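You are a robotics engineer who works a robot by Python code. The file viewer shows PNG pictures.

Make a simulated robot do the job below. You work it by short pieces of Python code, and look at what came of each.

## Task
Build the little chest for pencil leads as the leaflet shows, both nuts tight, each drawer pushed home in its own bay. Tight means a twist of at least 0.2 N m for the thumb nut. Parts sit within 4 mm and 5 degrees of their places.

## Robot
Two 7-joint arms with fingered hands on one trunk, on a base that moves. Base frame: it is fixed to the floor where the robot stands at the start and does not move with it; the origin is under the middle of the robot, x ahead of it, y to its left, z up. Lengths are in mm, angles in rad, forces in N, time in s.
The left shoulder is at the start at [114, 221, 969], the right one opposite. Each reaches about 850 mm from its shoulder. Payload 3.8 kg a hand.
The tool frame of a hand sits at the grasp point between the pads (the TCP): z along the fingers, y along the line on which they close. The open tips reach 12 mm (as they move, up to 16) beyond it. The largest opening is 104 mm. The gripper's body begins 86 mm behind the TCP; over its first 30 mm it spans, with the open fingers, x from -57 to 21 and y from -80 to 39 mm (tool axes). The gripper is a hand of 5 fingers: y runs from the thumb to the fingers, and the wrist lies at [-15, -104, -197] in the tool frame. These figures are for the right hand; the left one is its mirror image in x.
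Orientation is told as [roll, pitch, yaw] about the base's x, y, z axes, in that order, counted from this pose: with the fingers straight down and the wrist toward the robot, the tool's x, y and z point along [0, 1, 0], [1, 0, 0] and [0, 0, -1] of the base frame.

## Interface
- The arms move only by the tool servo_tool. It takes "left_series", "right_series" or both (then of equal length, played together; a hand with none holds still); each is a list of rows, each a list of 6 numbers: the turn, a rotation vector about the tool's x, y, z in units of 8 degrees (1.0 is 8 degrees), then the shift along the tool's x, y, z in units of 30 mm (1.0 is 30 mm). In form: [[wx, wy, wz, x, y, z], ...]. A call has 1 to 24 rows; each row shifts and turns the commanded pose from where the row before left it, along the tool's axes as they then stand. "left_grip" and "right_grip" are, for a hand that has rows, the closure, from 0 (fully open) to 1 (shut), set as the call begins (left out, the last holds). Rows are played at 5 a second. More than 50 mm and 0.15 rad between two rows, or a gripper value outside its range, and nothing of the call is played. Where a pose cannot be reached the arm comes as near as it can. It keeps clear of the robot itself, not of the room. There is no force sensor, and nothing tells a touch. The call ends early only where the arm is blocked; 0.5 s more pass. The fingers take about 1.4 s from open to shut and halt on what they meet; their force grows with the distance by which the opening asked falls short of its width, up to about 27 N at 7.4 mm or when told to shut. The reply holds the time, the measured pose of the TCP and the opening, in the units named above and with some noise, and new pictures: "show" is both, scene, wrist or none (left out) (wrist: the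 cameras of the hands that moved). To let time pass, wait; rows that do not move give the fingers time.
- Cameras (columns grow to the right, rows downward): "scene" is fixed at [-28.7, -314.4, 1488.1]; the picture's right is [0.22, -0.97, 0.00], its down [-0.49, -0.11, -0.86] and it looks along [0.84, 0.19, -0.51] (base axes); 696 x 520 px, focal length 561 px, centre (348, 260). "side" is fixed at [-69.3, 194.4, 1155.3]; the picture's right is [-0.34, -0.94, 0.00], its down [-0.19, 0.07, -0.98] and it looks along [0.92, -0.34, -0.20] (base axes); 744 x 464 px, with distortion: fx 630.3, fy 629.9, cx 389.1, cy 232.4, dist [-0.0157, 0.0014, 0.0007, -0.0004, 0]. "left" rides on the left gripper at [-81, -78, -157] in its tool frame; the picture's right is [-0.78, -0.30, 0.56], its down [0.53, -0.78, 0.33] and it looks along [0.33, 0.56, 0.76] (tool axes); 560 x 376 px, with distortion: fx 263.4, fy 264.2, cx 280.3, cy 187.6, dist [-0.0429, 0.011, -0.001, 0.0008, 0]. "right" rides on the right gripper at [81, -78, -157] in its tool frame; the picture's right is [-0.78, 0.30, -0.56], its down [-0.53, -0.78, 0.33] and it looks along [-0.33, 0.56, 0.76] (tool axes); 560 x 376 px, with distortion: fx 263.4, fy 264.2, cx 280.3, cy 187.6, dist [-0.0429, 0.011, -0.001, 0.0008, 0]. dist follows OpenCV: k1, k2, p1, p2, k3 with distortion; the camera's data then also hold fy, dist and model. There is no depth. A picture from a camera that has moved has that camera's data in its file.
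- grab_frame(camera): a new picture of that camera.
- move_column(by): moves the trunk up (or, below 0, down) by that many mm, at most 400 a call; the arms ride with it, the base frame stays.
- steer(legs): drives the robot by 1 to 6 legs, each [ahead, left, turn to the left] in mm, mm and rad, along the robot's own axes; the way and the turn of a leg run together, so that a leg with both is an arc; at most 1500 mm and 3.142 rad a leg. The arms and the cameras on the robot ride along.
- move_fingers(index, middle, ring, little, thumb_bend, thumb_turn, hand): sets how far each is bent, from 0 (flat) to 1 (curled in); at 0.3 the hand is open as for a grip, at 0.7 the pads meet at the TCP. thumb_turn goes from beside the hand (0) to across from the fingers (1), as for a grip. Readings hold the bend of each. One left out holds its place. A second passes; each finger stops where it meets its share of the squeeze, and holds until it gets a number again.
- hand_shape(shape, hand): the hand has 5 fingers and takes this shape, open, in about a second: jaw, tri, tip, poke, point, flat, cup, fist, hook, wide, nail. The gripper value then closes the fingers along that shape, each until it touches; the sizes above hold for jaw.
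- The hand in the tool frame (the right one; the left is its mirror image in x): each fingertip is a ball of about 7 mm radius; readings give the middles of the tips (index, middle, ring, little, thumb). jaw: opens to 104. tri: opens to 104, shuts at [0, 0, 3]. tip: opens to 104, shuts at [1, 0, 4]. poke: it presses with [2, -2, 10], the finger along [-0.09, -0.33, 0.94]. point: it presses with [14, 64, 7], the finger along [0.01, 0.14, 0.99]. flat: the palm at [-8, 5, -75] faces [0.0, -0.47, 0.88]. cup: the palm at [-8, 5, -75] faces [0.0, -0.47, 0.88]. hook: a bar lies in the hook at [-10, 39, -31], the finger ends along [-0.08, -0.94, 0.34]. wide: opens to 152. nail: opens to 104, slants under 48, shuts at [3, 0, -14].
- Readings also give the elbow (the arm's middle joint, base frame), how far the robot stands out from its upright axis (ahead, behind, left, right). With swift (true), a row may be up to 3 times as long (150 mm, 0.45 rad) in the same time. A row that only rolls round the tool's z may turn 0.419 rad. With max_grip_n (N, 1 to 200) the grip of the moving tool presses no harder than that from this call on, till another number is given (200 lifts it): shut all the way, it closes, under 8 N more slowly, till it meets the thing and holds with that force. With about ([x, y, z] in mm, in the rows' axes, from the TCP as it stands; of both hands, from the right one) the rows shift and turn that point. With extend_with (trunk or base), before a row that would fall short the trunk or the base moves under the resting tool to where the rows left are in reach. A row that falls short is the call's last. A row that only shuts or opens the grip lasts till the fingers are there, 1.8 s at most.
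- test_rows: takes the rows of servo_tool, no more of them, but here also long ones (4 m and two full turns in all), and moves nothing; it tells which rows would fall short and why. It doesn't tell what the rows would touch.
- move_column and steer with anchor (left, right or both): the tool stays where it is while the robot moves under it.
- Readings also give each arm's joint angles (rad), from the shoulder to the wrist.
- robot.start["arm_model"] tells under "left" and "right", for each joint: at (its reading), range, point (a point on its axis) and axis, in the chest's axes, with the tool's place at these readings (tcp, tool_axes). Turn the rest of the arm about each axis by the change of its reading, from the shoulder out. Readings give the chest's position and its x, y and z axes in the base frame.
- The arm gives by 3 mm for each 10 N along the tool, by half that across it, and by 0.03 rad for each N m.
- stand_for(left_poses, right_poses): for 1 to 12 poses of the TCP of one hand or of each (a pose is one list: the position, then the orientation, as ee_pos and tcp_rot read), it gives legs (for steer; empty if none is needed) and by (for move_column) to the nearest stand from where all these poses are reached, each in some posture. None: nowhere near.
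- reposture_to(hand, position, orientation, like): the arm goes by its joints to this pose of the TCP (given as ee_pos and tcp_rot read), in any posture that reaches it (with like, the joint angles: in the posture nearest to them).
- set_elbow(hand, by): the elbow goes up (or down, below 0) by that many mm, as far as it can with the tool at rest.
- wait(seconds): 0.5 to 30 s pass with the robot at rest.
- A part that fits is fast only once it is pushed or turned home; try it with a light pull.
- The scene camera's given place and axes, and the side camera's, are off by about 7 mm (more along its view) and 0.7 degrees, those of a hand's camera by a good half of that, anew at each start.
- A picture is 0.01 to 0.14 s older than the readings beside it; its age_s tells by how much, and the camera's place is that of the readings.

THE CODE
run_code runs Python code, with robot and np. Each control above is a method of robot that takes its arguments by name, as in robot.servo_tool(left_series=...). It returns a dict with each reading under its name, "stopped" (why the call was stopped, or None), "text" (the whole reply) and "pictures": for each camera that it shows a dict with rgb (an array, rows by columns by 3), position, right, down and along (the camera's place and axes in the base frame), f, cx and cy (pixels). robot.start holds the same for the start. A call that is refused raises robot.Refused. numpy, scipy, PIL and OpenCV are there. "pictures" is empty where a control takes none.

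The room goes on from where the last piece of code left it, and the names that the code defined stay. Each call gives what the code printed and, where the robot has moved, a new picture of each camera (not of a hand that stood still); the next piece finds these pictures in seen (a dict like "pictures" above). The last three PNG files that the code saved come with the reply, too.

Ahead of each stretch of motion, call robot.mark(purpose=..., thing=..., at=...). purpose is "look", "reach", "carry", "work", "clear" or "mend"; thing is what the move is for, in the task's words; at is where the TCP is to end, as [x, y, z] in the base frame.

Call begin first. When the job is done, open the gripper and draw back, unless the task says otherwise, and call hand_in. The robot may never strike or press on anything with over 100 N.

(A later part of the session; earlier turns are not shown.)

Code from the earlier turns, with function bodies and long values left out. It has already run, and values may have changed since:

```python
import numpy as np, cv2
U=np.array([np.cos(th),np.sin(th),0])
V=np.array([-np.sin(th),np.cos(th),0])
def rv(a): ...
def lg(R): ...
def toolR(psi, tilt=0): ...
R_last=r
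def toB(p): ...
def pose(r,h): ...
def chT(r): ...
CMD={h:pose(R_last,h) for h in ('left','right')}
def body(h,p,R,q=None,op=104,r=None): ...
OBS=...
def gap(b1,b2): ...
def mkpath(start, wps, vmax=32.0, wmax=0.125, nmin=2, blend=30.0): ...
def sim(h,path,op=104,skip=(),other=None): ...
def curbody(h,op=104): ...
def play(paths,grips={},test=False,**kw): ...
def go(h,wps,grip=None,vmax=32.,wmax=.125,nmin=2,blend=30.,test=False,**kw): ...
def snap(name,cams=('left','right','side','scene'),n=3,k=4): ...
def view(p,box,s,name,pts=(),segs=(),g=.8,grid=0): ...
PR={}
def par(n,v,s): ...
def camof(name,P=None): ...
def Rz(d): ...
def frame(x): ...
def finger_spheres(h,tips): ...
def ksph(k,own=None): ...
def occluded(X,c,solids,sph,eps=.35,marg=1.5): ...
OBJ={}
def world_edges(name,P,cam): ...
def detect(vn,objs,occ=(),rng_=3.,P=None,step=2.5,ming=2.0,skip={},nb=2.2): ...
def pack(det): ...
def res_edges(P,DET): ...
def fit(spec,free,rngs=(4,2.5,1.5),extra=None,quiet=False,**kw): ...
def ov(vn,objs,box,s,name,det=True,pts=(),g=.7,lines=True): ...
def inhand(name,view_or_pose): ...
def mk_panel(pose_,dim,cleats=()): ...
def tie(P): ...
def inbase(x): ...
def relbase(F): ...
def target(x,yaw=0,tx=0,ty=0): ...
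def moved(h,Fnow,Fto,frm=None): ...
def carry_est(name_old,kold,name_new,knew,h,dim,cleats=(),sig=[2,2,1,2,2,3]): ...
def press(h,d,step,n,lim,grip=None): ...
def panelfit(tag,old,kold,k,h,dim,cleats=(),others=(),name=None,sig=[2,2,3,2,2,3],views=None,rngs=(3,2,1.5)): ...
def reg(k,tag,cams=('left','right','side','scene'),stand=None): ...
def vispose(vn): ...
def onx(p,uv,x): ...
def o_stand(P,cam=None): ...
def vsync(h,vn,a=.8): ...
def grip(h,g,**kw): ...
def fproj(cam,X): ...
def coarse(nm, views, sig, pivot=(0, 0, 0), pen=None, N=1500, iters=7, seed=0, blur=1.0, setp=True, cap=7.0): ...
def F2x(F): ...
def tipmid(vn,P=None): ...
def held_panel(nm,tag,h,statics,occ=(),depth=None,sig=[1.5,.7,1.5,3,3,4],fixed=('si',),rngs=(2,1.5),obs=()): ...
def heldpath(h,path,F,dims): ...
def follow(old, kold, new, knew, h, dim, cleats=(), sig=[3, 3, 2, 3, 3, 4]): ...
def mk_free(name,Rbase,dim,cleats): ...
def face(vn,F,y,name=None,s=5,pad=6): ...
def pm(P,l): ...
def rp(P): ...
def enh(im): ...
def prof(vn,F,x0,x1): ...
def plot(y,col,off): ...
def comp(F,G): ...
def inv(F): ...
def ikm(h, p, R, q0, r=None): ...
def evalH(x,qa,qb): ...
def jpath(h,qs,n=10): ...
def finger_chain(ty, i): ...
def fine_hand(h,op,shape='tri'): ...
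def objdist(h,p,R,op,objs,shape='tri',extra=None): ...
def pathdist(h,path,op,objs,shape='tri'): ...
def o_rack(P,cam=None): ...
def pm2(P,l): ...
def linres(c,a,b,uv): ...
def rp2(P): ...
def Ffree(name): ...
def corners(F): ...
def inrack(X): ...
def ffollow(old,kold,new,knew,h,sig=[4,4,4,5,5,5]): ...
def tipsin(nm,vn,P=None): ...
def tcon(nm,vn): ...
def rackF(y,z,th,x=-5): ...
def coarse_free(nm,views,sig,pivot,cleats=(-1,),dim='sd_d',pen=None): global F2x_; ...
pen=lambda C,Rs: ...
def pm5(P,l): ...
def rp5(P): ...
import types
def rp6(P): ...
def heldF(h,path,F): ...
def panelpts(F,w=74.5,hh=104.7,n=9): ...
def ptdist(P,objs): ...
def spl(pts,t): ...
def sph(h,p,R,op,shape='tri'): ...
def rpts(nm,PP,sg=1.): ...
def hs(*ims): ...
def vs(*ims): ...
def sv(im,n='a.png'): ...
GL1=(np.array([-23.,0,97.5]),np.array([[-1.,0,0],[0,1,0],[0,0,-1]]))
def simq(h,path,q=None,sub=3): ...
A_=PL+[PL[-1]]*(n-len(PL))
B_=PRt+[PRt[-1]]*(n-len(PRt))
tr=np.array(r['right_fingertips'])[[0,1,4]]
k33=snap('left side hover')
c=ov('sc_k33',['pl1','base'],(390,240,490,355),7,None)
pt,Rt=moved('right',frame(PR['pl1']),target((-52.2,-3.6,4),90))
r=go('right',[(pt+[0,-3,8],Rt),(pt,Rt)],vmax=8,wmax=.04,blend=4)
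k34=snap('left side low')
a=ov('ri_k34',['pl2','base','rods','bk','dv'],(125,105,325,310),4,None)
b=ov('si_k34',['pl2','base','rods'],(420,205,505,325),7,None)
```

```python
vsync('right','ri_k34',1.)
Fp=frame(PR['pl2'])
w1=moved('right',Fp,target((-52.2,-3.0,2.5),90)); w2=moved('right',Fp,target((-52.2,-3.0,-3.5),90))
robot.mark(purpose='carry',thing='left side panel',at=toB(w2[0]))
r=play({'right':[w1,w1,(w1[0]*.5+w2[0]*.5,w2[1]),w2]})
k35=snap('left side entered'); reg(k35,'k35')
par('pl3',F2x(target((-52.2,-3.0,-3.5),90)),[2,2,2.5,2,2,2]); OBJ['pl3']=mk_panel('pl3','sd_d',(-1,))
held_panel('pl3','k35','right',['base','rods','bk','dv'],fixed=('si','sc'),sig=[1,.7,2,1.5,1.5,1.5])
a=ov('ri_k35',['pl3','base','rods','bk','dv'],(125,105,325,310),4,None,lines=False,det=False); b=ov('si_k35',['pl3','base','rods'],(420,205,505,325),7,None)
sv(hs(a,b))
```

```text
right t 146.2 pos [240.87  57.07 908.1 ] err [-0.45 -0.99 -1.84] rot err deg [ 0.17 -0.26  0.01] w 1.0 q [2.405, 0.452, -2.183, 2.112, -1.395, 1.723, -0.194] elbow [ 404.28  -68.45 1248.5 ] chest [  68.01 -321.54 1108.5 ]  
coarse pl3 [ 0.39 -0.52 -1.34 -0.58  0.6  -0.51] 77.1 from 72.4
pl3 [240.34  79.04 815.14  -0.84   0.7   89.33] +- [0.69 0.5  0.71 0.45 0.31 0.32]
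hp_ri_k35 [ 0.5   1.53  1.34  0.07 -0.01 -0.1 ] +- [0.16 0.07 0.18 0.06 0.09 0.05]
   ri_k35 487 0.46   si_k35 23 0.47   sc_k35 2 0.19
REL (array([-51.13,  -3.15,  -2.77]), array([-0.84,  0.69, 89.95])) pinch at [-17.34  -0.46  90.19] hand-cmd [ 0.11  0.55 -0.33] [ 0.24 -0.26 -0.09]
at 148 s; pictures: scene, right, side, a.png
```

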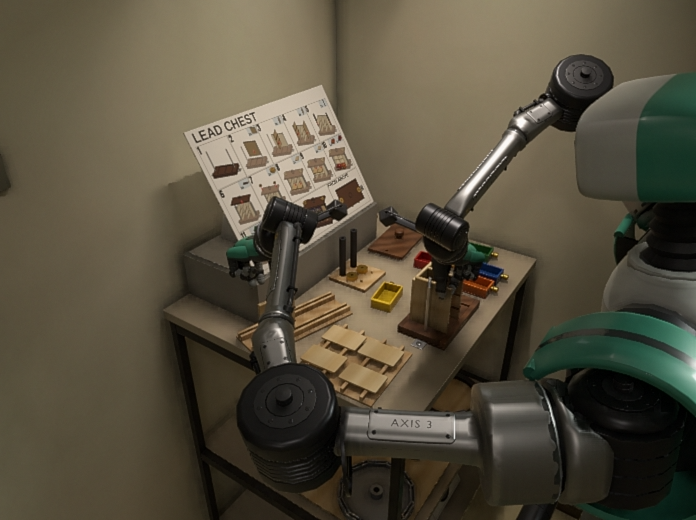

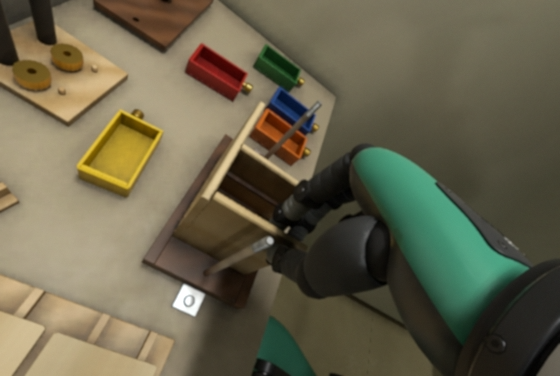

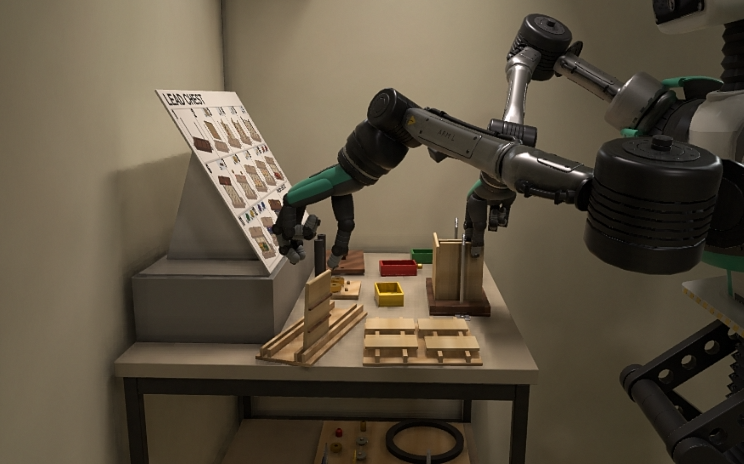

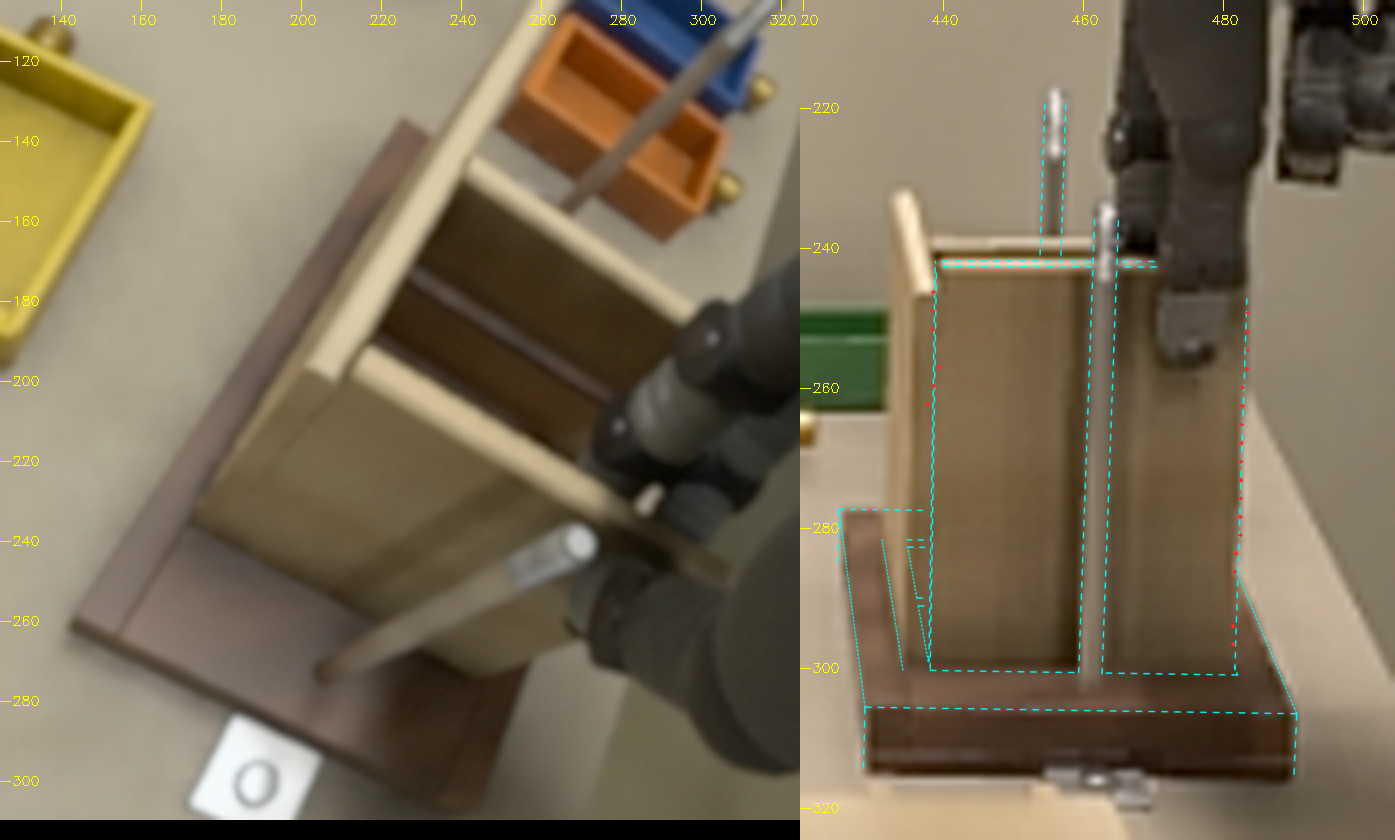

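```python
pt,Rt=CMD['right']; robot.mark(purpose='work',thing='left side panel',at=toB(pt+[0,0,-9.5]))
r=go('right',[(pt+[0,0,-9.5],Rt)],vmax=3.5)
k36=snap('left side home'); reg(k36,'k36'); print(k36['tips']['right'][[0,1,4]])
par('pl4',F2x(target((-52.2,-3.0,-10.4),90)),[.7,1,2.5,2,2,1]); OBJ['pl4']=mk_panel('pl4','sd_d',(-1,))
fit({'ri_k36':(['base','rods','bk','dv','pl4'],[]),'si_k36':(['pl4'],['base','rods','bk'])},['pl4','hp_ri_k36'],rngs=(3,1.5)); print(relbase(frame(PR['pl4'])))
a=ov('ri_k36',['pl4','base','rods','bk','dv'],(125,105,325,310),4,None,lines=False,det=False); b=ov('si_k36',['pl4','base','rods'],(420,205,505,325),7,None)
sv(hs(a,b))
```

```text
right t 148.9 pos [241.22  57.84 900.6 ] err [-0.1  -0.22  0.16] rot err deg [ 0.29 -0.31 -0.16] w 2.8 q [2.391, 0.44, -2.203, 2.108, -1.407, 1.7, -0.182] elbow [ 401.41  -66.22 1249.5 ] chest [  67.22 -322.27 1110.3 ]  
[[ 8.2  6.3  4.1]
 [-8.8  5.8  3.3]
 [ 0.1 -9.9  1.6]]
pl4 [239.54  79.7  808.83  -0.92   0.2   89.53] +- [0.52 0.47 1.03 0.45 0.35 0.28]
hp_ri_k36 [ 0.22  1.07  1.1  -0.01  0.09  0.04] +- [0.14 0.07 0.17 0.06 0.08 0.05]
   ri_k36 515 0.52   si_k36 18 0.43
(array([-51.95,  -2.49,  -9.07]), array([-0.92,  0.2 , 90.15]))
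at 150 s; pictures: scene, right, side, a.png
```

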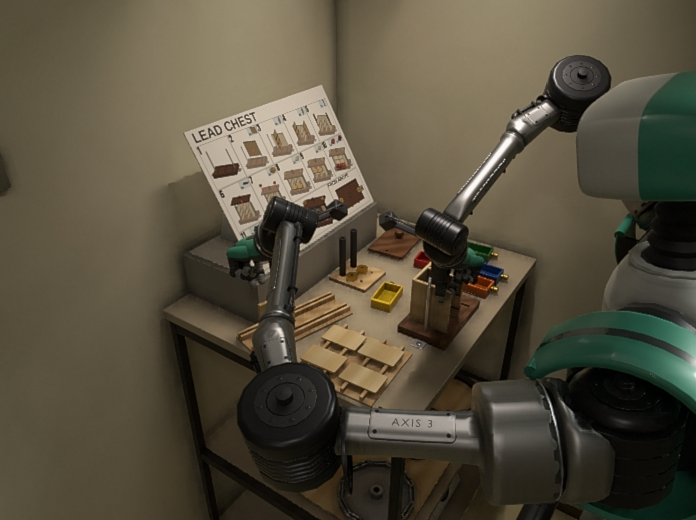

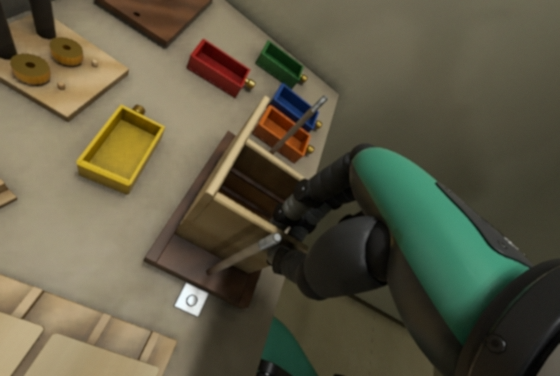

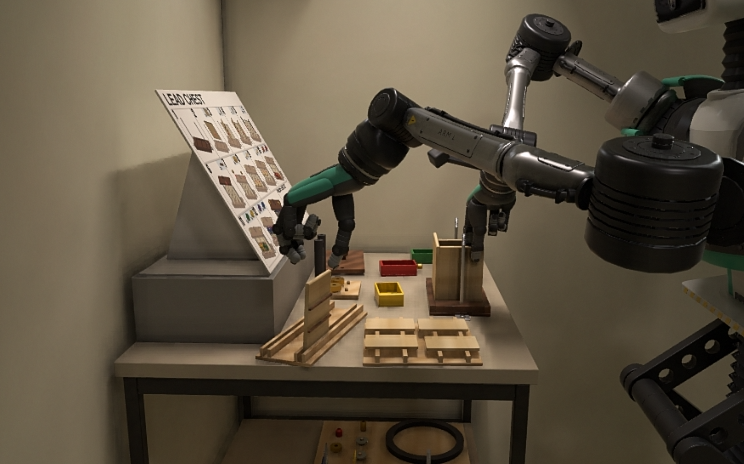

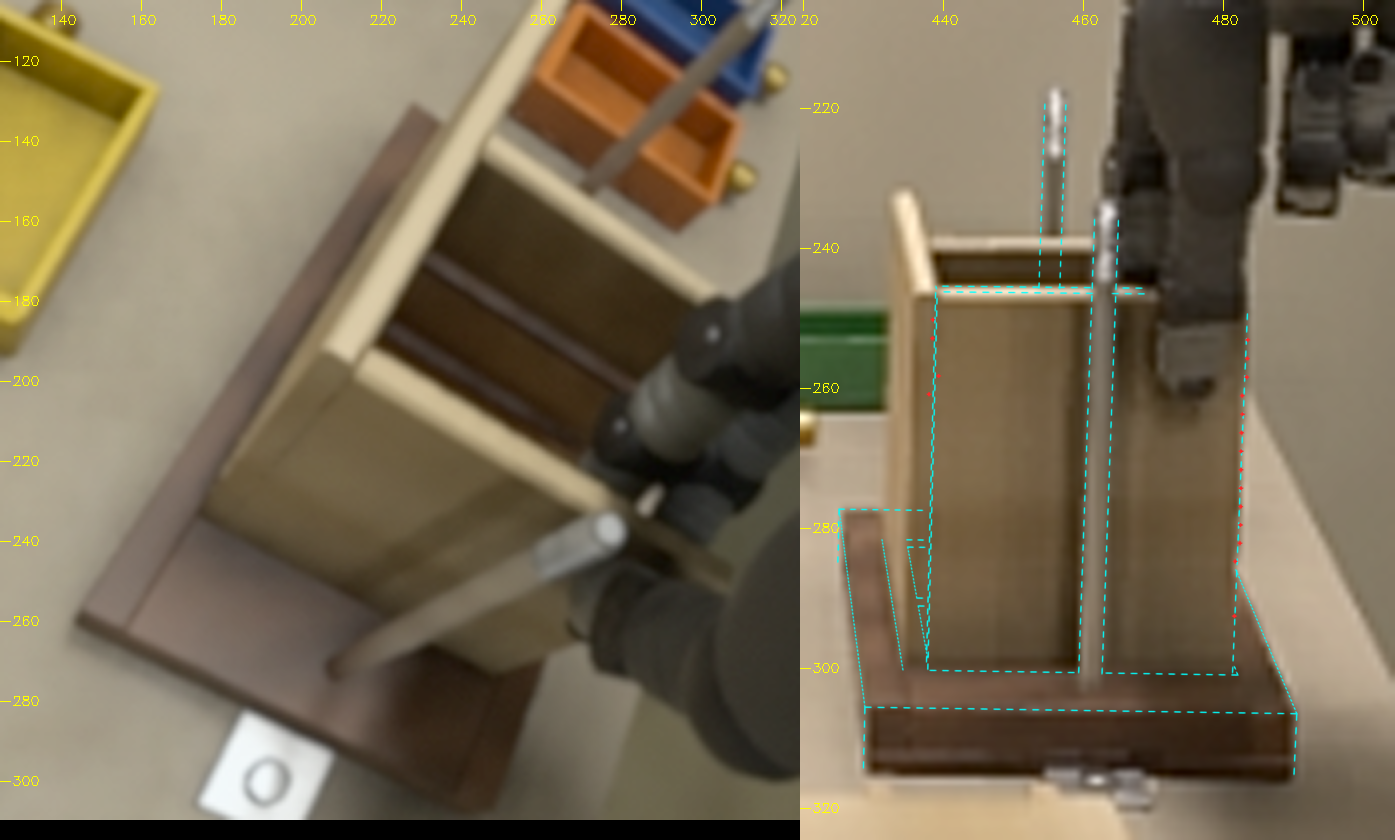

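```python
par('p1',PR['p1'],[3,3,.7,3,.5,2])
fit({'le_k36':(['lstand'],['p1'])},['hp_le_k36'],rngs=(4,2.5))
coarse('p1',{'le_k36':[],'si_k36':[]},[2,1.5,.7,1.5,.3,1.5],(0,0,50))
fit({'le_k36':(['p1','lstand'],[]),'sc_k29':(['p1'],[]),'si_k36':(['p1'],[])},['p1','hp_le_k36'],rngs=(2,1.5))
print(vispose('le_k36')[0]-CMD['left'][0],k36['pose']['left'][0]-CMD['left'][0])
sv(hs(ov('le_k36',['p1','lstand'],(270,130,440,300),5,None),ov('si_k36',['p1'],(280,260,360,370),7,None)))
park=(np.array([500,160,1050.]),toolR(30))
pR,RR=CMD['right']
PRt=mkpath(CMD['right'],[(pR+[0,-4,40],RR),(pR+[30,0,100],RR),park],vmax=30,blend=20)
print(len(PRt),sim('right',PRt,op=18,skip=('rodL',)),pathdist('right',PRt,18,['pl4','dv','bk','rods'])); print(simq('right',PRt)[-1])
```

```text
hp_le_k36 [ 0.99  0.08  0.08  0.01 -0.   -0.15] +- [0.3  0.65 0.71 0.15 0.12 0.11]
   le_k36 89 0.21
coarse p1 [ 1.46  1.59  0.12 -1.08  0.27  0.41] 124.2 from 87.1
p1 [ 54.09 304.72 808.15   3.89  -0.75 -17.56] +- [0.4  0.19 0.2  0.14 0.22 0.16]
hp_le_k36 [ 0.86 -1.37  0.11  0.24 -0.19 -0.08] +- [0.29 0.32 0.51 0.12 0.11 0.1 ]
   le_k36 289 0.68   sc_k29 70 0.79   si_k36 116 1.01
[-0.31 -1.55  1.11] [-1.17 -0.18  0.99]
14 ({'rwall': 35, 'rodR': 63}, np.float64(0.0), array([ 2.74,  1.13, -2.33,  1.8 , -1.82,  1.61, -1.64])) {'pl4': (2.5, 0), 'dv': (11.3, 0), 'bk': (43.7, 0), 'rods': (13.0, 0)}
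[ 2.75  1.12 -2.34  1.8  -1.82  1.61 -1.64  0.  ]
at 150 s; pictures: a.png
```

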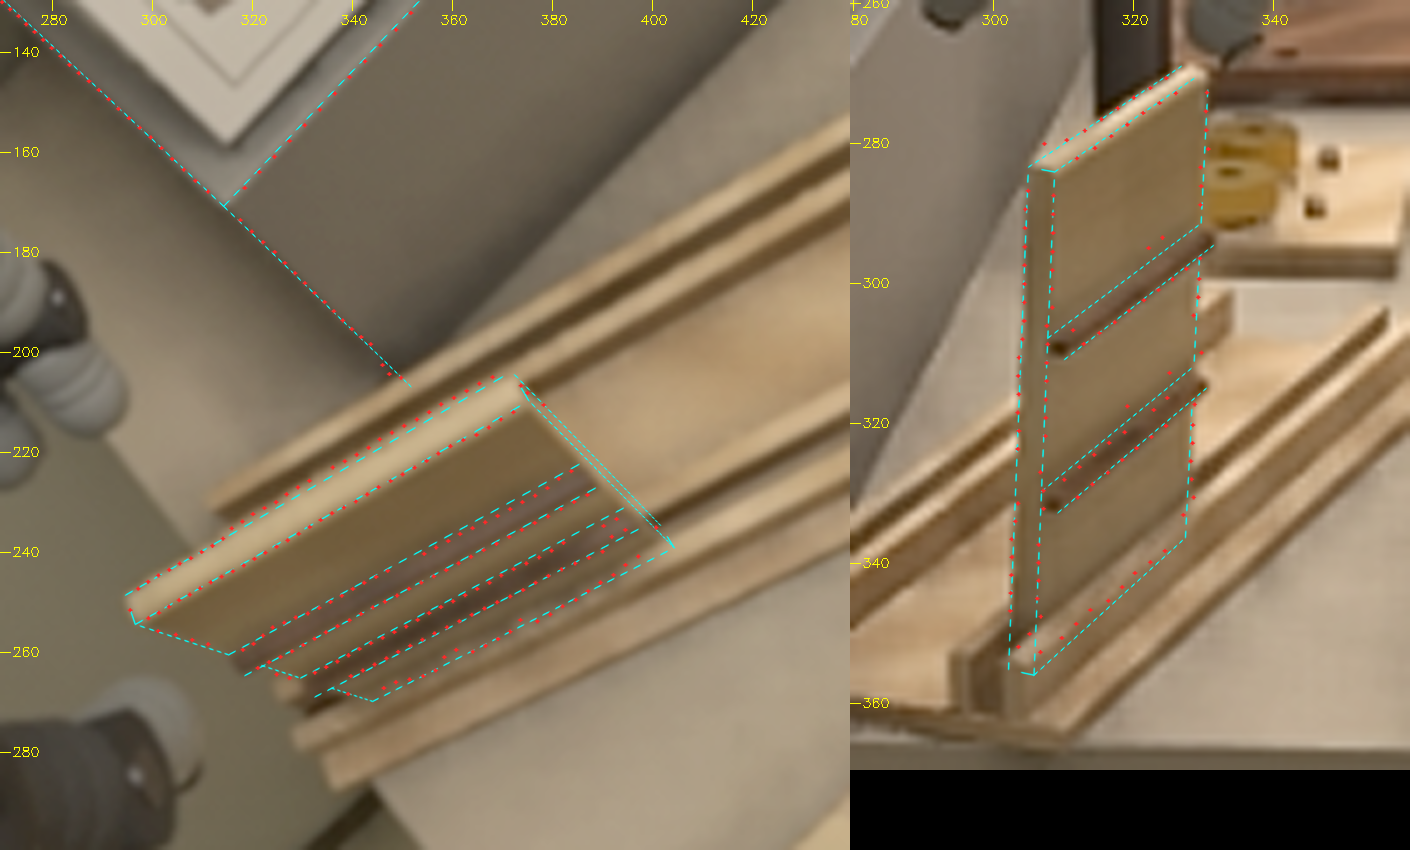

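```python
vsync('left','le_k36',.8)
GL1=(np.array([-23.,0,98.]),GL1[1]); pg1,Rg1=comp(frame(PR['p1']),GL1)
park=(np.array([470,170,1060.]),toolR(30))
PRt=mkpath(CMD['right'],[(pR+[0,-4,40],RR),(pR+[30,0,105],RR),park],vmax=30,blend=20)
print(sim('right',PRt,op=18,skip=('rodL',)))
PLg=mkpath(CMD['left'],[(pg1-Rg1[:,2]*22,Rg1),(pg1,Rg1)],vmax=10,blend=6); print(len(PLg),len(PRt),pathdist('left',PLg,26,['p1']))
pgR,RgR=comp(target((52.2,-3,-10),-90),GL1)
print('gap at placing',gap(sph('left',pgR,RgR,5),body('right',*park,simq('right',PRt)[-1][:7],18)),gap(sph('left',pgR+[0,0,140],RgR,5),body('right',*park,simq('right',PRt)[-1][:7],18)),objdist('left',pgR,RgR,14,['rods','bk','dv','pl4']))
robot.mark(purpose='clear',thing='left side panel',at=toB(park[0]))
r=grip('right',.85)
robot.mark(purpose='reach',thing='right side panel',at=toB(pg1))
r=play({'right':PRt,'left':[CMD['left']]*(len(PRt)-len(PLg))+PLg},{'left':.78})
k37=snap('at p1'); reg(k37,'k37')
fit({'le_k37':(['p1','lstand'],[])},['hp_le_k37'],rngs=(3,1.5)); print(tipsin('p1','le_k37'))
sv(hs(ov('le_k37',['p1','lstand'],(250,130,440,300),5,None),ov('si_k37',['p1'],(280,240,360,370),7,None)))
```

```text
({'rwall': 49}, np.float64(0.0), array([ 2.71,  1.04, -2.28,  1.78, -1.77,  1.63, -1.58]))
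6 14 {'p1': (10.2, 3), 'stand': (42.8, 5), 'leaflet': (51.9, 5)}
gap at placing 83.61267071130725 15.793515694900549 {'rods': 5.712694819929796, 'bk': 4.019144887150974, 'dv': 19.537448690263066, 'pl4': 69.94379780303834}
grip 15.5 [  8.   14.9   4.3  -9.1  13.6   4.2   0.1 -15.1   2.7] 
right t 155.2 pos [ 469.39  171.44 1060.8 ] err [-0.61  1.44  0.8 ] rot err deg [-0.18 -0.37  0.35] w 15.4 q [2.599, 1.073, -2.143, 1.78, -1.827, 1.686, -1.602] elbow [ 540.39 -182.94 1213.4 ] chest [  67.46 -322.07 1110.7 ]  
left t 155.2 pos [ 29.79 305.8  905.9 ] err [0.86 0.08 0.28] rot err deg [ 0.08  0.23 -0.15] w 21.6 q [1.576, 0.574, -1.339, 1.524, 0.956, -1.126, 0.735] elbow [-274.28   -8.81 1063.  ] chest [  67.46 -322.07 1110.7 ]  
hp_le_k37 [-0.03 -0.03  0.2   0.04 -0.01  0.09] +- [0.12 0.2  0.36 0.09 0.1  0.07]
   le_k37 307 0.49
[[-14.2   19.23  94.15]
 [-31.1   18.85  94.53]
 [-23.05 -19.56  94.96]]
at 157 s; pictures: scene, right, left, side, a.png
```

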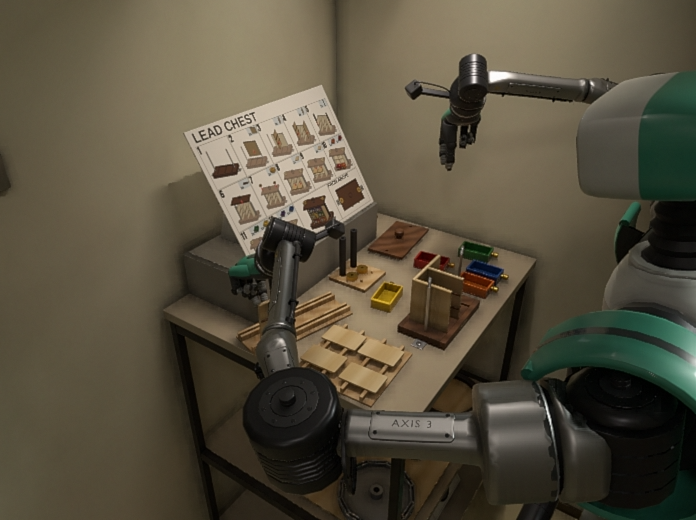

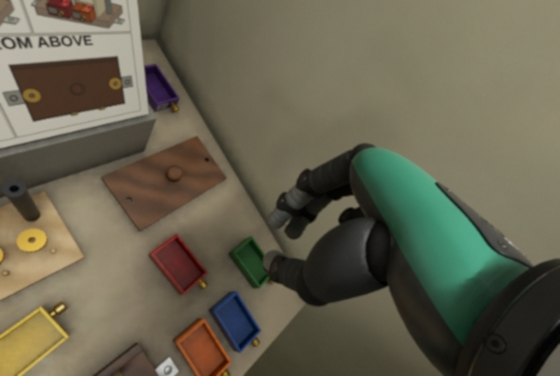

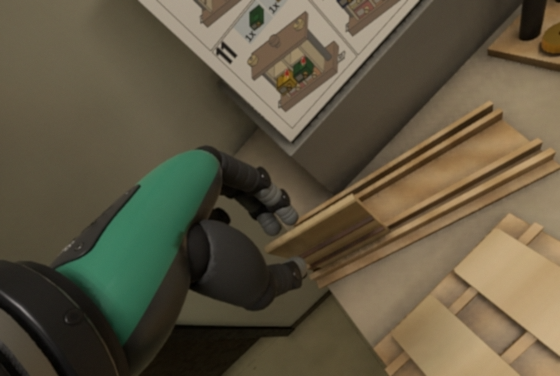

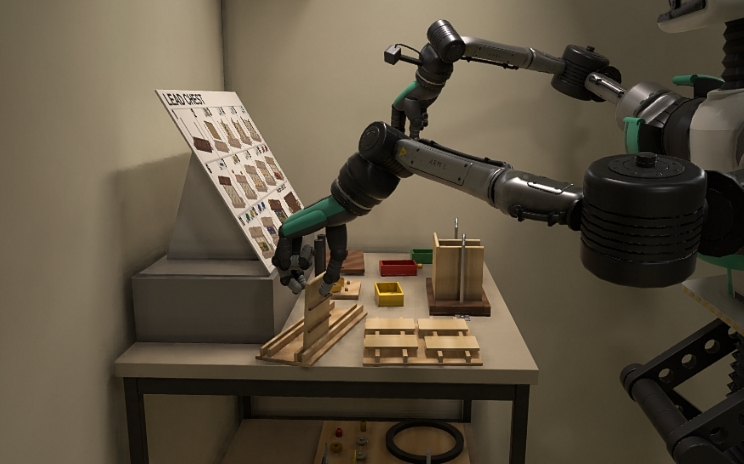

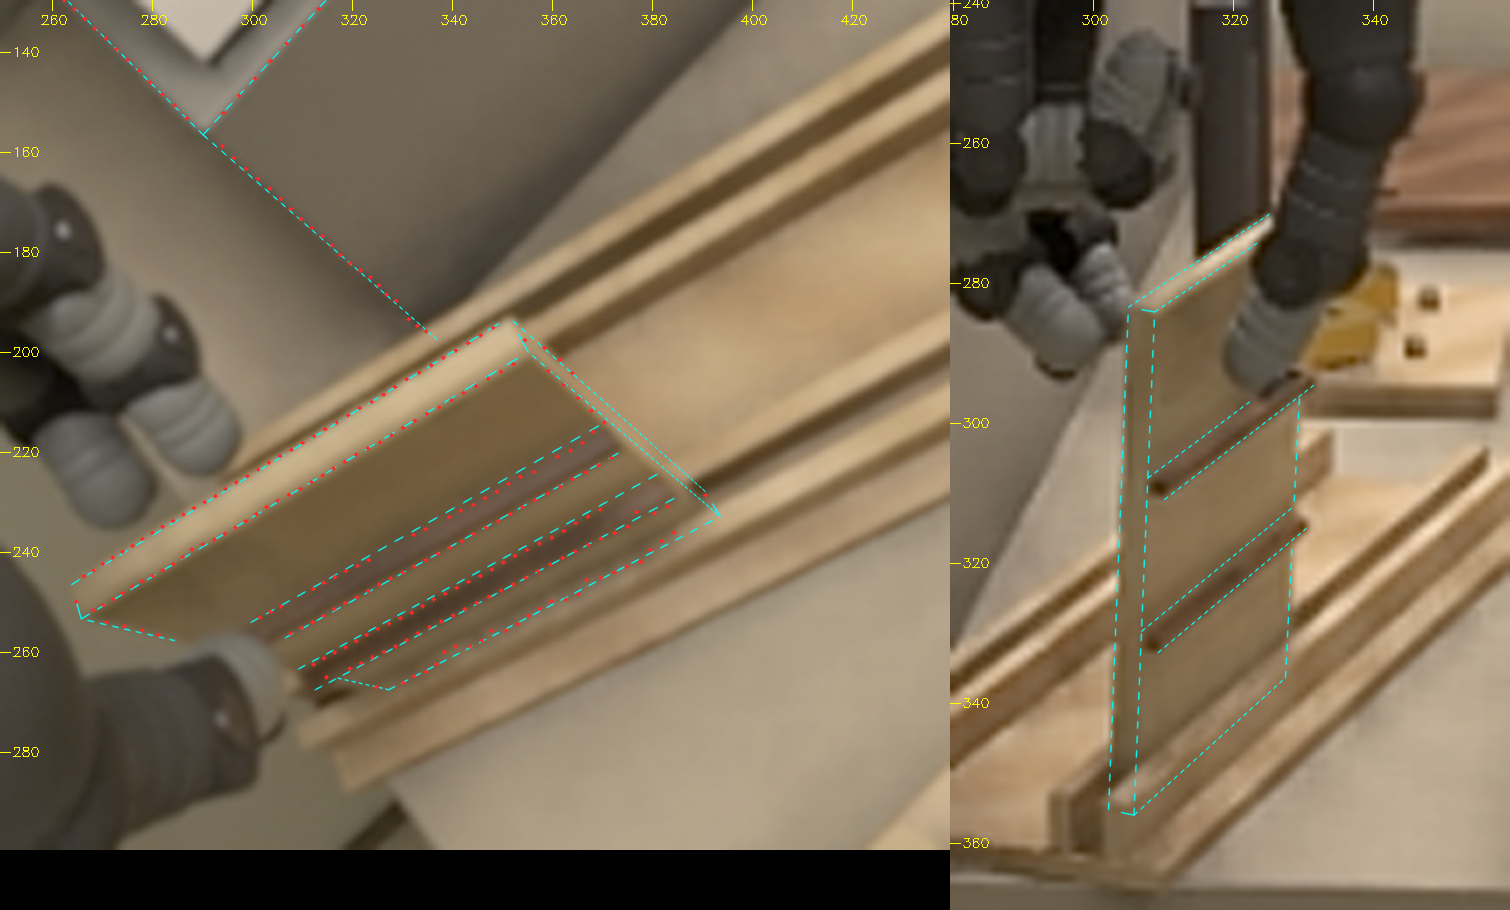

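```python
r=grip('left',1.0,max_grip_n=10)
tl=np.array(r['left_fingertips'])[[0,1,4]]; assert 14.5<tl[0,1]-tl[2,1]<19 and abs(tl[0,1]-tl[1,1])<2.5
pL,RL=CMD['left']; c=np.array([115.6+20*.953,309-20*.3,0])
wps=[(c+Rz(a)@(pL-c),Rz(a)@RL) for a in np.linspace(0,22,6)[1:]]
robot.mark(purpose='mend',thing='panel rack',at=toB(wps[-1][0]))
r=go('left',wps,vmax=8,wmax=.06,blend=0)
k38=snap('rack turned back'); reg(k38,'k38'); print(k38['tips']['left'][[0,1,4]])
```

```text
grip 0.1 [-9.9  6.3  5.3  8.8  7.6  3.9 -0.4 -9.5  3.6] 
left t 160.2 pos [ 35.5  265.98 906.  ] err [-0.11  0.06  0.38] rot err deg [ 0.11  0.19 -0.04] w 0.1 q [1.587, 0.527, -1.384, 1.684, 0.752, -1.443, 1.26] elbow [-265.22   -4.79 1060.8 ] chest [  68.   -322.08 1112.4 ]  
[[-9.9  4.3  4.5]
 [ 7.9  8.1  1.9]
 [ 0.  -9.8  3.2]]
at 162 s; pictures: scene, left, side
```

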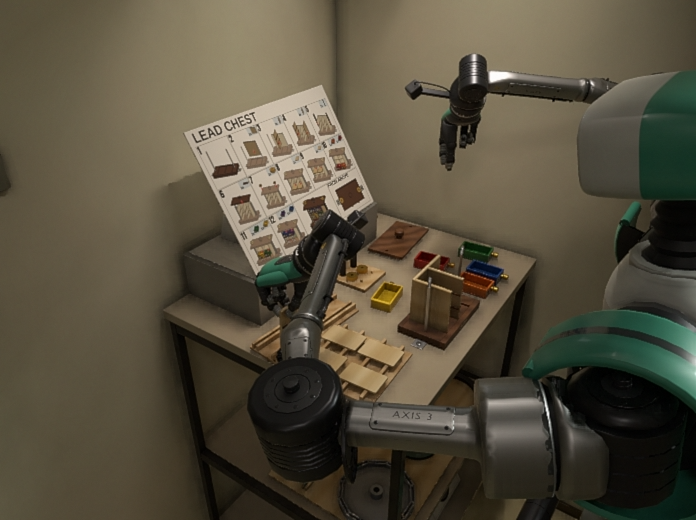

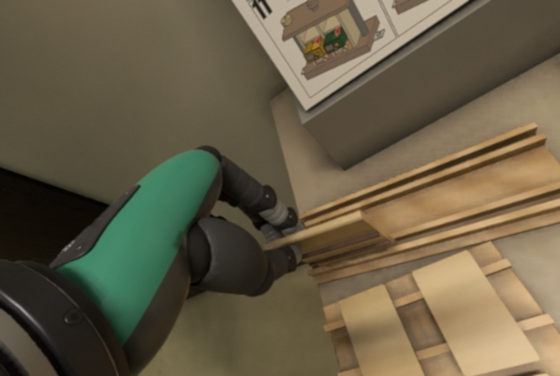

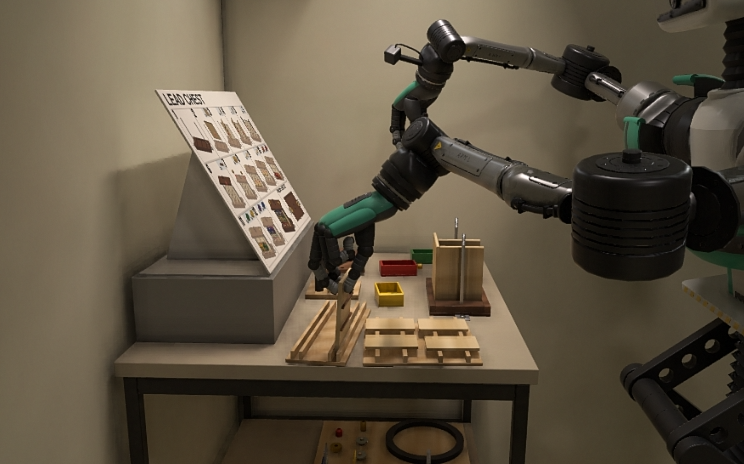

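```python
fit({'le_k38':(['lstand'],[])},['hp_le_k38'],rngs=(4,2.5))
c=camof('le_k38')
sv(view(c,(250,100,560,330),4,None,grid=20))
par('p1b',np.r_[57,270,808,3.9,0,-7],[5,5,1,4,2,4]); OBJ['p1b']=mk_panel('p1b','sd_d',(-1,))
coarse('p1b',{'le_k38':[],'si_k38':[]},[4,3,1,3,1,4],(-23,0,95))
fit({'le_k38':(['p1b','lstand'],[]),'si_k38':(['p1b'],[])},['p1b','hp_le_k38'],rngs=(2,1.5),extra=tcon('p1b','le_k38')); print(tipsin('p1b','le_k38'))
sv(hs(ov('le_k38',['p1b','lstand'],(250,180,420,300),5,None),ov('si_k38',['p1b'],(280,260,380,370),7,None)),'b.png')
```

```text
hp_le_k38 [ 1.19  0.33  0.02 -0.    0.02 -0.12] +- [0.35 0.69 0.64 0.14 0.12 0.12]
   le_k38 75 0.96
coarse p1b [ 1.87 -1.   -0.3   0.07  0.83  1.  ] 119.4 from 100.5
p1b [ 58.36 268.18 808.09   3.72   0.47  -6.75] +- [0.46 0.19 0.42 0.15 0.27 0.16]
hp_le_k38 [ 1.35 -0.39  0.44  0.05 -0.02 -0.11] +- [0.29 0.23 0.43 0.12 0.11 0.11]
   le_k38 293 0.46   si_k38 73 0.75
[[-13.16   7.57  93.78]
 [-31.37   7.88  96.28]
 [-20.19  -8.17  94.93]]
at 162 s; pictures: a.png, b.png
```

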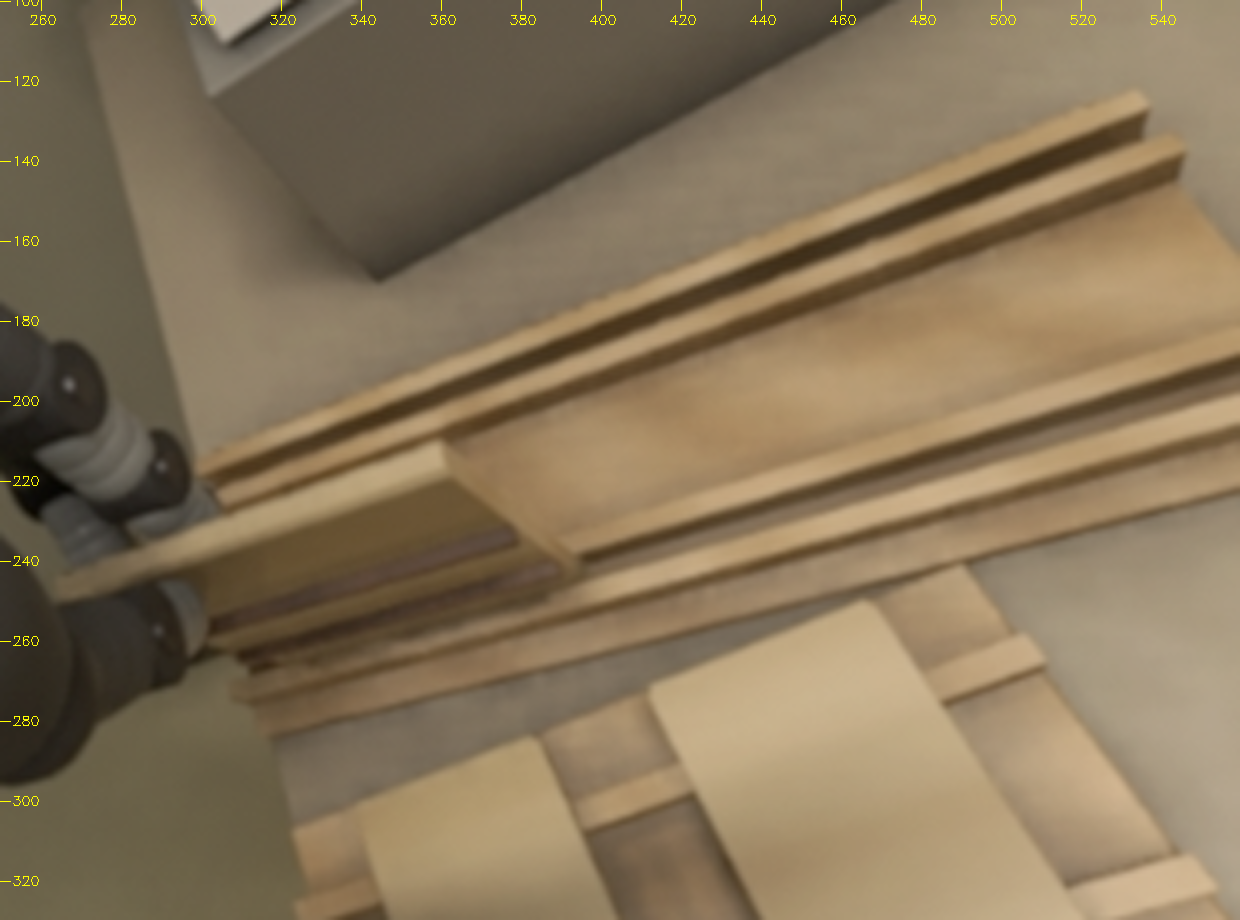

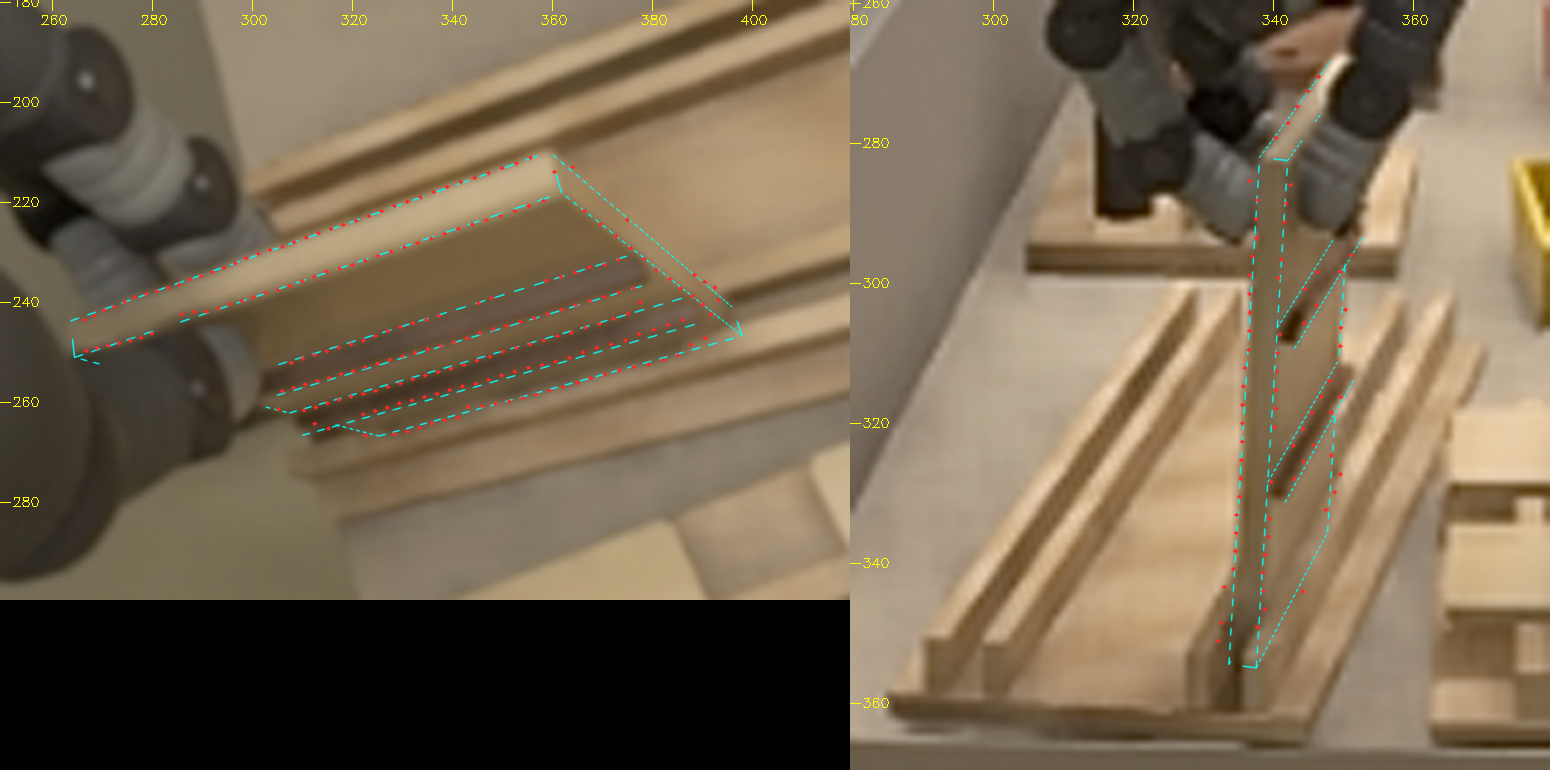

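```python
vsync('left','le_k38',.7)
PR['rackp']=np.array([120,286.5,-6.75]); OBS['rack']=((5,232,801.),(236,340,820))
pL,RL=CMD['left']; Fb=frame(PR['p1b'])
R1=Rz(-10)@RL
pT,RT=comp(target((52.2,-9,112),-90),GL1)
PL=mkpath(CMD['left'],[(pL+[0,0,3],Rz(-8)@RL),(pL+[0,-2,30],R1),((150,205,1005),R1@rv(.45*lg(R1.T@RT))),((270,140,1032),R1@rv(.85*lg(R1.T@RT))),(pT,RT)],vmax=24,wmax=.1,blend=10)
Fn=comp((pL,RL),inv(*GL1)) if False else (pL-RL@GL1[1].T@GL1[0],RL@GL1[1].T)
print(len(PL),sim('left',PL,op=5,other=curbody('right',18)),simq('left',PL)[-1])
for F in heldF('left',PL,Fn): print(F[0].round(),min(ptdist(panelpts(F),['pl4','bk','dv','rods']).values()),end=' | ')
pH,RH=comp(target((52.2,-3,-12),-90),GL1)
t=play({'left':PL+[(pH,RH)]},test=True)
```

```text
21 ({'other': 15}, np.float64(5.703), array([ 0.4 , -0.1 , -1.8 ,  0.03, -0.08, -1.82,  0.24])) [ 0.34 -0.07 -1.4   0.03 -1.28 -1.61 -0.13  5.5 ]
[ 60. 273. 810.] 202.9 | [ 61. 271. 813.] 199.4 | [ 61. 269. 833.] 197.0 | [ 73. 260. 846.] 181.3 | [ 90. 249. 856.] 160.7 | [105. 238. 866.] 140.4 | [121. 226. 876.] 120.6 | [137. 215. 886.] 101.3 | [152. 205. 896.] 82.5 | [167. 194. 905.] 63.9 | [184. 182. 911.] 43.2 | [202. 169. 915.] 22.4 | [219. 157. 919.] 6.5 | [237. 145. 924.] 10.5 | [254. 133. 928.] 15.1 | [271. 121. 933.] 19.5 | [289. 109. 933.] 20.2 | [307.  97. 932.] 19.2 | [325.  84. 931.] 18.2 | [338.  76. 930.] 17.7 | [344.  72. 930.] 17.1 | every row is in reach
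left fingertips at the last pose, as now bent (base frame): [[963.0, -304.0, 898.0], [972.0, -289.0, 900.0], [966.0, -268.0, 969.0], [970.0, -257.0, 974.0], [952.0, -290.0, 900.0]]
at 162 s; pictures: scene, side
```

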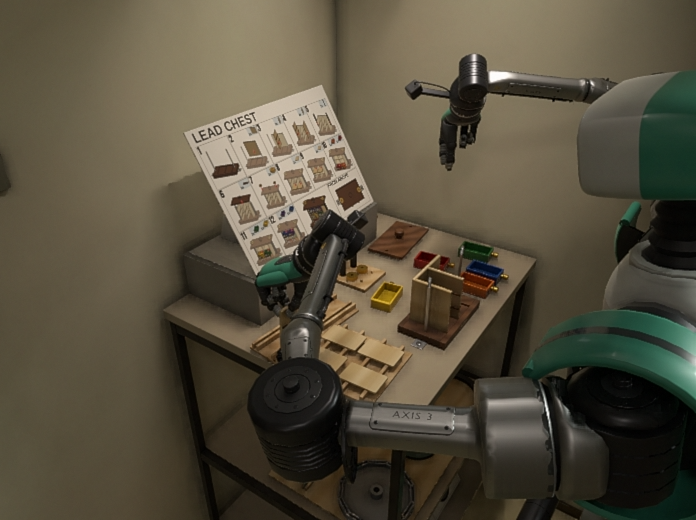

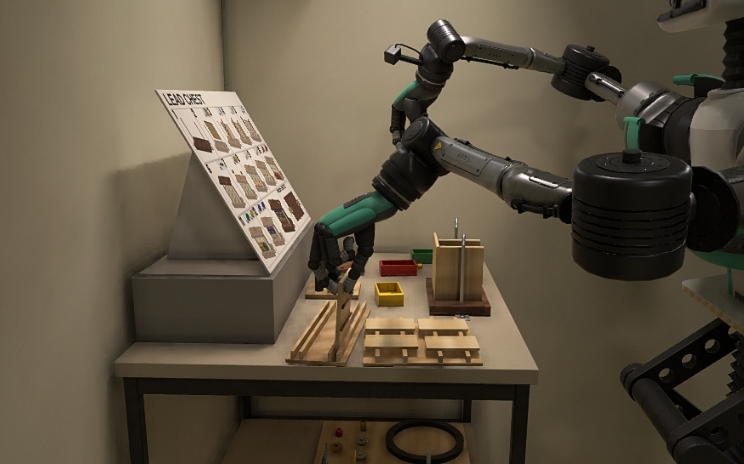

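```python
import dis,builtins
gl={}
for nm,ob in list(globals().items()):
    if isinstance(ob,types.FunctionType):
        st=[ob.__code__]
        while st:
            co=st.pop(); st+=[k for k in co.co_consts if isinstance(k,types.CodeType)]
            for ins in dis.get_instructions(co):
                if ins.opname=='LOAD_GLOBAL' and not hasattr(builtins,ins.argval) and not callable(globals().get(ins.argval)) and not isinstance(globals().get(ins.argval),types.ModuleType): gl.setdefault(ins.argval,set()).add(nm)
print({k:list(v)[:4] for k,v in gl.items()})
```

```text
{'robot': ['still', 'press', 'avg', 'grip'], 'O': ['T', 'toB', 'toT', 'bp'], 'U': ['T', 'onu'], 'V': ['T'], 'MapWrapper': ['least_squares'], 'R0': ['R2rpy', 'rpy2R'], 'AM': ['ik', 'sim', 'best_ik', 'find_obs'], 'RT': ['bp', 'camT', 'toT', 'toB'], 'rng': ['swivel_scan', 'best_ik'], 'R_last': ['rep', 'still', 'sim', 'snap'], 'OBS': ['clear'], 'P2': ['handcam', 'toolcam'], 'CAMR': ['handcam', 'toolcam', 'find_obs', 'camof'], 'CAMP': ['handcam', 'toolcam', 'find_obs', 'camof'], 'CMD': ['vsync', 'sync', 'heldpath', 'rep'], 'LOG': ['upd', 'press', 'snap'], 'FREE': ['find_obs'], 'KF': ['snap'], 'VW': ['reg', 'ov', 'inhand', 'addview'], 'PR': ['held_panel', 'carry_est', 'rackF', 'tipmid'], 'SG': ['par', 'solve', 'coarse_free', 'coarse'], 'PO': ['obs', 'res_pts'], 'TIPO': ['res_pts'], 'EXT': ['res_pts'], 'STAND': ['reg'], '_ni_support': ['map_coordinates'], '_prepad_for_spline_filter': ['map_coordinates'], 'spline_filter': ['map_coordinates'], '_nd_image': ['map_coordinates'], 'OBJ': ['objdist', 'world_edges', 'ptdist', 'rp2'], 'LASTDET': ['fit', 'ov'], 'img': ['plot'], 'GL': ['evalH'], 'GR': ['evalH'], 'qpick': ['evalH'], 'qRpl': ['evalH'], 'qRnow': ['evalH'], 'k24': ['rp2'], 'n_': ['rackF'], 'a_': ['rackF'],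 'm': ['pen'], 'pts_l': ['rp6'], 'pts_s': ['rp6']}
at 162 s; pictures: none, as the robot has not moved
```

```python
RT=np.array([U,V,[0,0,1.]]).T
print(RT,pose(R_last,'left')[0],CMD['left'][0])
import copy
_CONST={k:copy.deepcopy(globals()[k]) for k in ('O','U','V','R0','RT')}
_FN={k:v for k,v in globals().items() if isinstance(v,types.FunctionType) and k in 'T toB toT chT pose rv lg Rz comp inv upd rep mkpath play go grip press leg fk ik ikm chk sim body clear gap snap reg view ov zp tri onz proj fproj par solve fit frame coarse target moved face sph hs vs sv spl still avg orth gam dbox ray'.split()}
def guard():
    for k,v in _CONST.items():
        if not (np.shape(globals()[k])==np.shape(v) and np.allclose(globals()[k],v)): print('RESTORED',k); globals()[k]=copy.deepcopy(v)
    for k,v in _FN.items():
        if globals()[k] is not v: print('RESTORED',k); globals()[k]=v
pT,RTg=comp(target((52.2,-9,112),-90),GL1)
PL=mkpath(CMD['left'],[(pL+[0,0,3],Rz(-8)@RL),(pL+[0,-2,30],R1),((135,215,1018),R1@rv(.45*lg(R1.T@RTg))),((255,155,1040),R1@rv(.85*lg(R1.T@RTg))),(pT,RTg)],vmax=24,wmax=.1,blend=10)
print(len(PL),sim('left',PL,op=5,other=curbody('right',18)),simq('left',PL)[-1])
for F in heldF('left',PL,Fn): print(F[0].round(),min(ptdist(panelpts(F),['pl4','bk','dv','rods']).values()),end=' | ')
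c0,Rc=chT(R_last); print([round(gap(sph('left',*a,5),curbody('right',18))) for a in PL]); print([round(gap(sph('left',*a,5),sph('right',*CMD['right'],18))) for a in PL])
```

```text
[[ 0.94  0.35  0.  ]
 [-0.35  0.94  0.  ]
 [ 0.    0.    1.  ]] [ 35.21 266.19 905.9 ] [ 36.33 265.81 906.12]
22 ({'other': 15}, np.float64(0.0), array([ 1.78, -0.21, -1.19,  1.09,  1.58, -1.29, -0.27])) [ 1.78 -0.21 -1.19  1.09  1.57 -1.29 -0.27  0.  ]
[ 60. 273. 810.] 202.9 | [ 61. 271. 813.] 199.4 | [ 61. 269. 832.] 197.1 | [ 72. 261. 847.] 183.6 | [ 86. 251. 859.] 165.6 | [ 99. 242. 871.] 148.0 | [113. 232. 883.] 130.9 | [126. 223. 894.] 114.1 | [139. 213. 906.] 97.9 | [152. 204. 917.] 82.0 | [168. 193. 923.] 63.0 | [186. 181. 926.] 43.9 | [203. 170. 930.] 27.7 | [221. 159. 933.] 20.3 | [238. 148. 937.] 23.7 | [255. 137. 941.] 27.4 | [273. 124. 940.] 27.2 | [290. 111. 938.] 24.7 | [308.  98. 935.] 22.2 | [326.  85. 932.] 19.7 | [338.  76. 931.] 18.2 | [344.  72. 930.] 17.1 | [220, 225, 220, 213, 207, 198, 190, 183, 177, 171, 164, 149, 131, 114, 99, 85, 75, 69, 58, 41, 31, 26]
[223, 228, 223, 216, 210, 206, 203, 200, 198, 192, 172, 152, 134, 117, 102, 88, 78, 72, 61, 51, 44, 42]
at 162 s; pictures: none, as the robot has not moved
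```

```python
guard(); robot.mark(purpose='carry',thing='right side panel',at=toB(pT))
r=play({'left':PL})
k39=snap('right side high'); reg(k39,'k39'); print(k39['tips']['left'][[0,1,4]])
par('pr1',F2x(target((52.2,-9,112),-90)),[3,3,2,3,3,5]); OBJ['pr1']=mk_panel('pr1','sd_d',(-1,))
held_panel('pr1','k39','left',['base','rods','bk','dv','pl4'],fixed=('si','sc'),sig=[2,1,2,4,4,5])
a=ov('le_k39',['pr1','base','rods','bk','dv','pl4'],(230,150,480,376),4,None); b=ov('si_k39',['pr1','base','rods'],(410,150,505,325),5,None)
sv(hs(a,b))
```

```text
left t 166.7 pos [ 343.73   96.91 1025.7 ] err [-0.13  1.86 -2.21] rot err deg [-0.06  0.23  0.27] w 0.1 q [1.922, -0.171, -1.388, 1.072, 1.813, -1.162, -0.288] elbow [ -61.21    0.39 1157.7 ] chest [  68.61 -323.14 1111.3 ]  
[[-9.7  5.8  5. ]
 [ 8.9  7.6  3.6]
 [ 0.  -9.8  3.2]]
coarse pr1 [-0.43  0.47 -0.83 -2.49  3.64 -4.07] 174.6 from 91.5
pr1 [333.13  78.92 928.46  -2.76   2.57 -94.95] +- [0.2  0.35 0.18 0.14 0.25 0.19]
hp_le_k39 [-3.19 -0.92  2.15  0.05 -0.5  -0.11] +- [0.21 0.29 0.33 0.09 0.08 0.08]
   le_k39 520 0.76   si_k39 71 0.43   sc_k39 14 0.6
REL (array([ 41.65,  -2.26, 110.55]), array([ -2.76,   2.57, -94.38])) pinch at [-16.99  -0.41  95.14] hand-cmd [-3.45  1.    0.37] [-0.01 -0.31  0.24]
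at 168 s; pictures: scene, left, side, a.png
```

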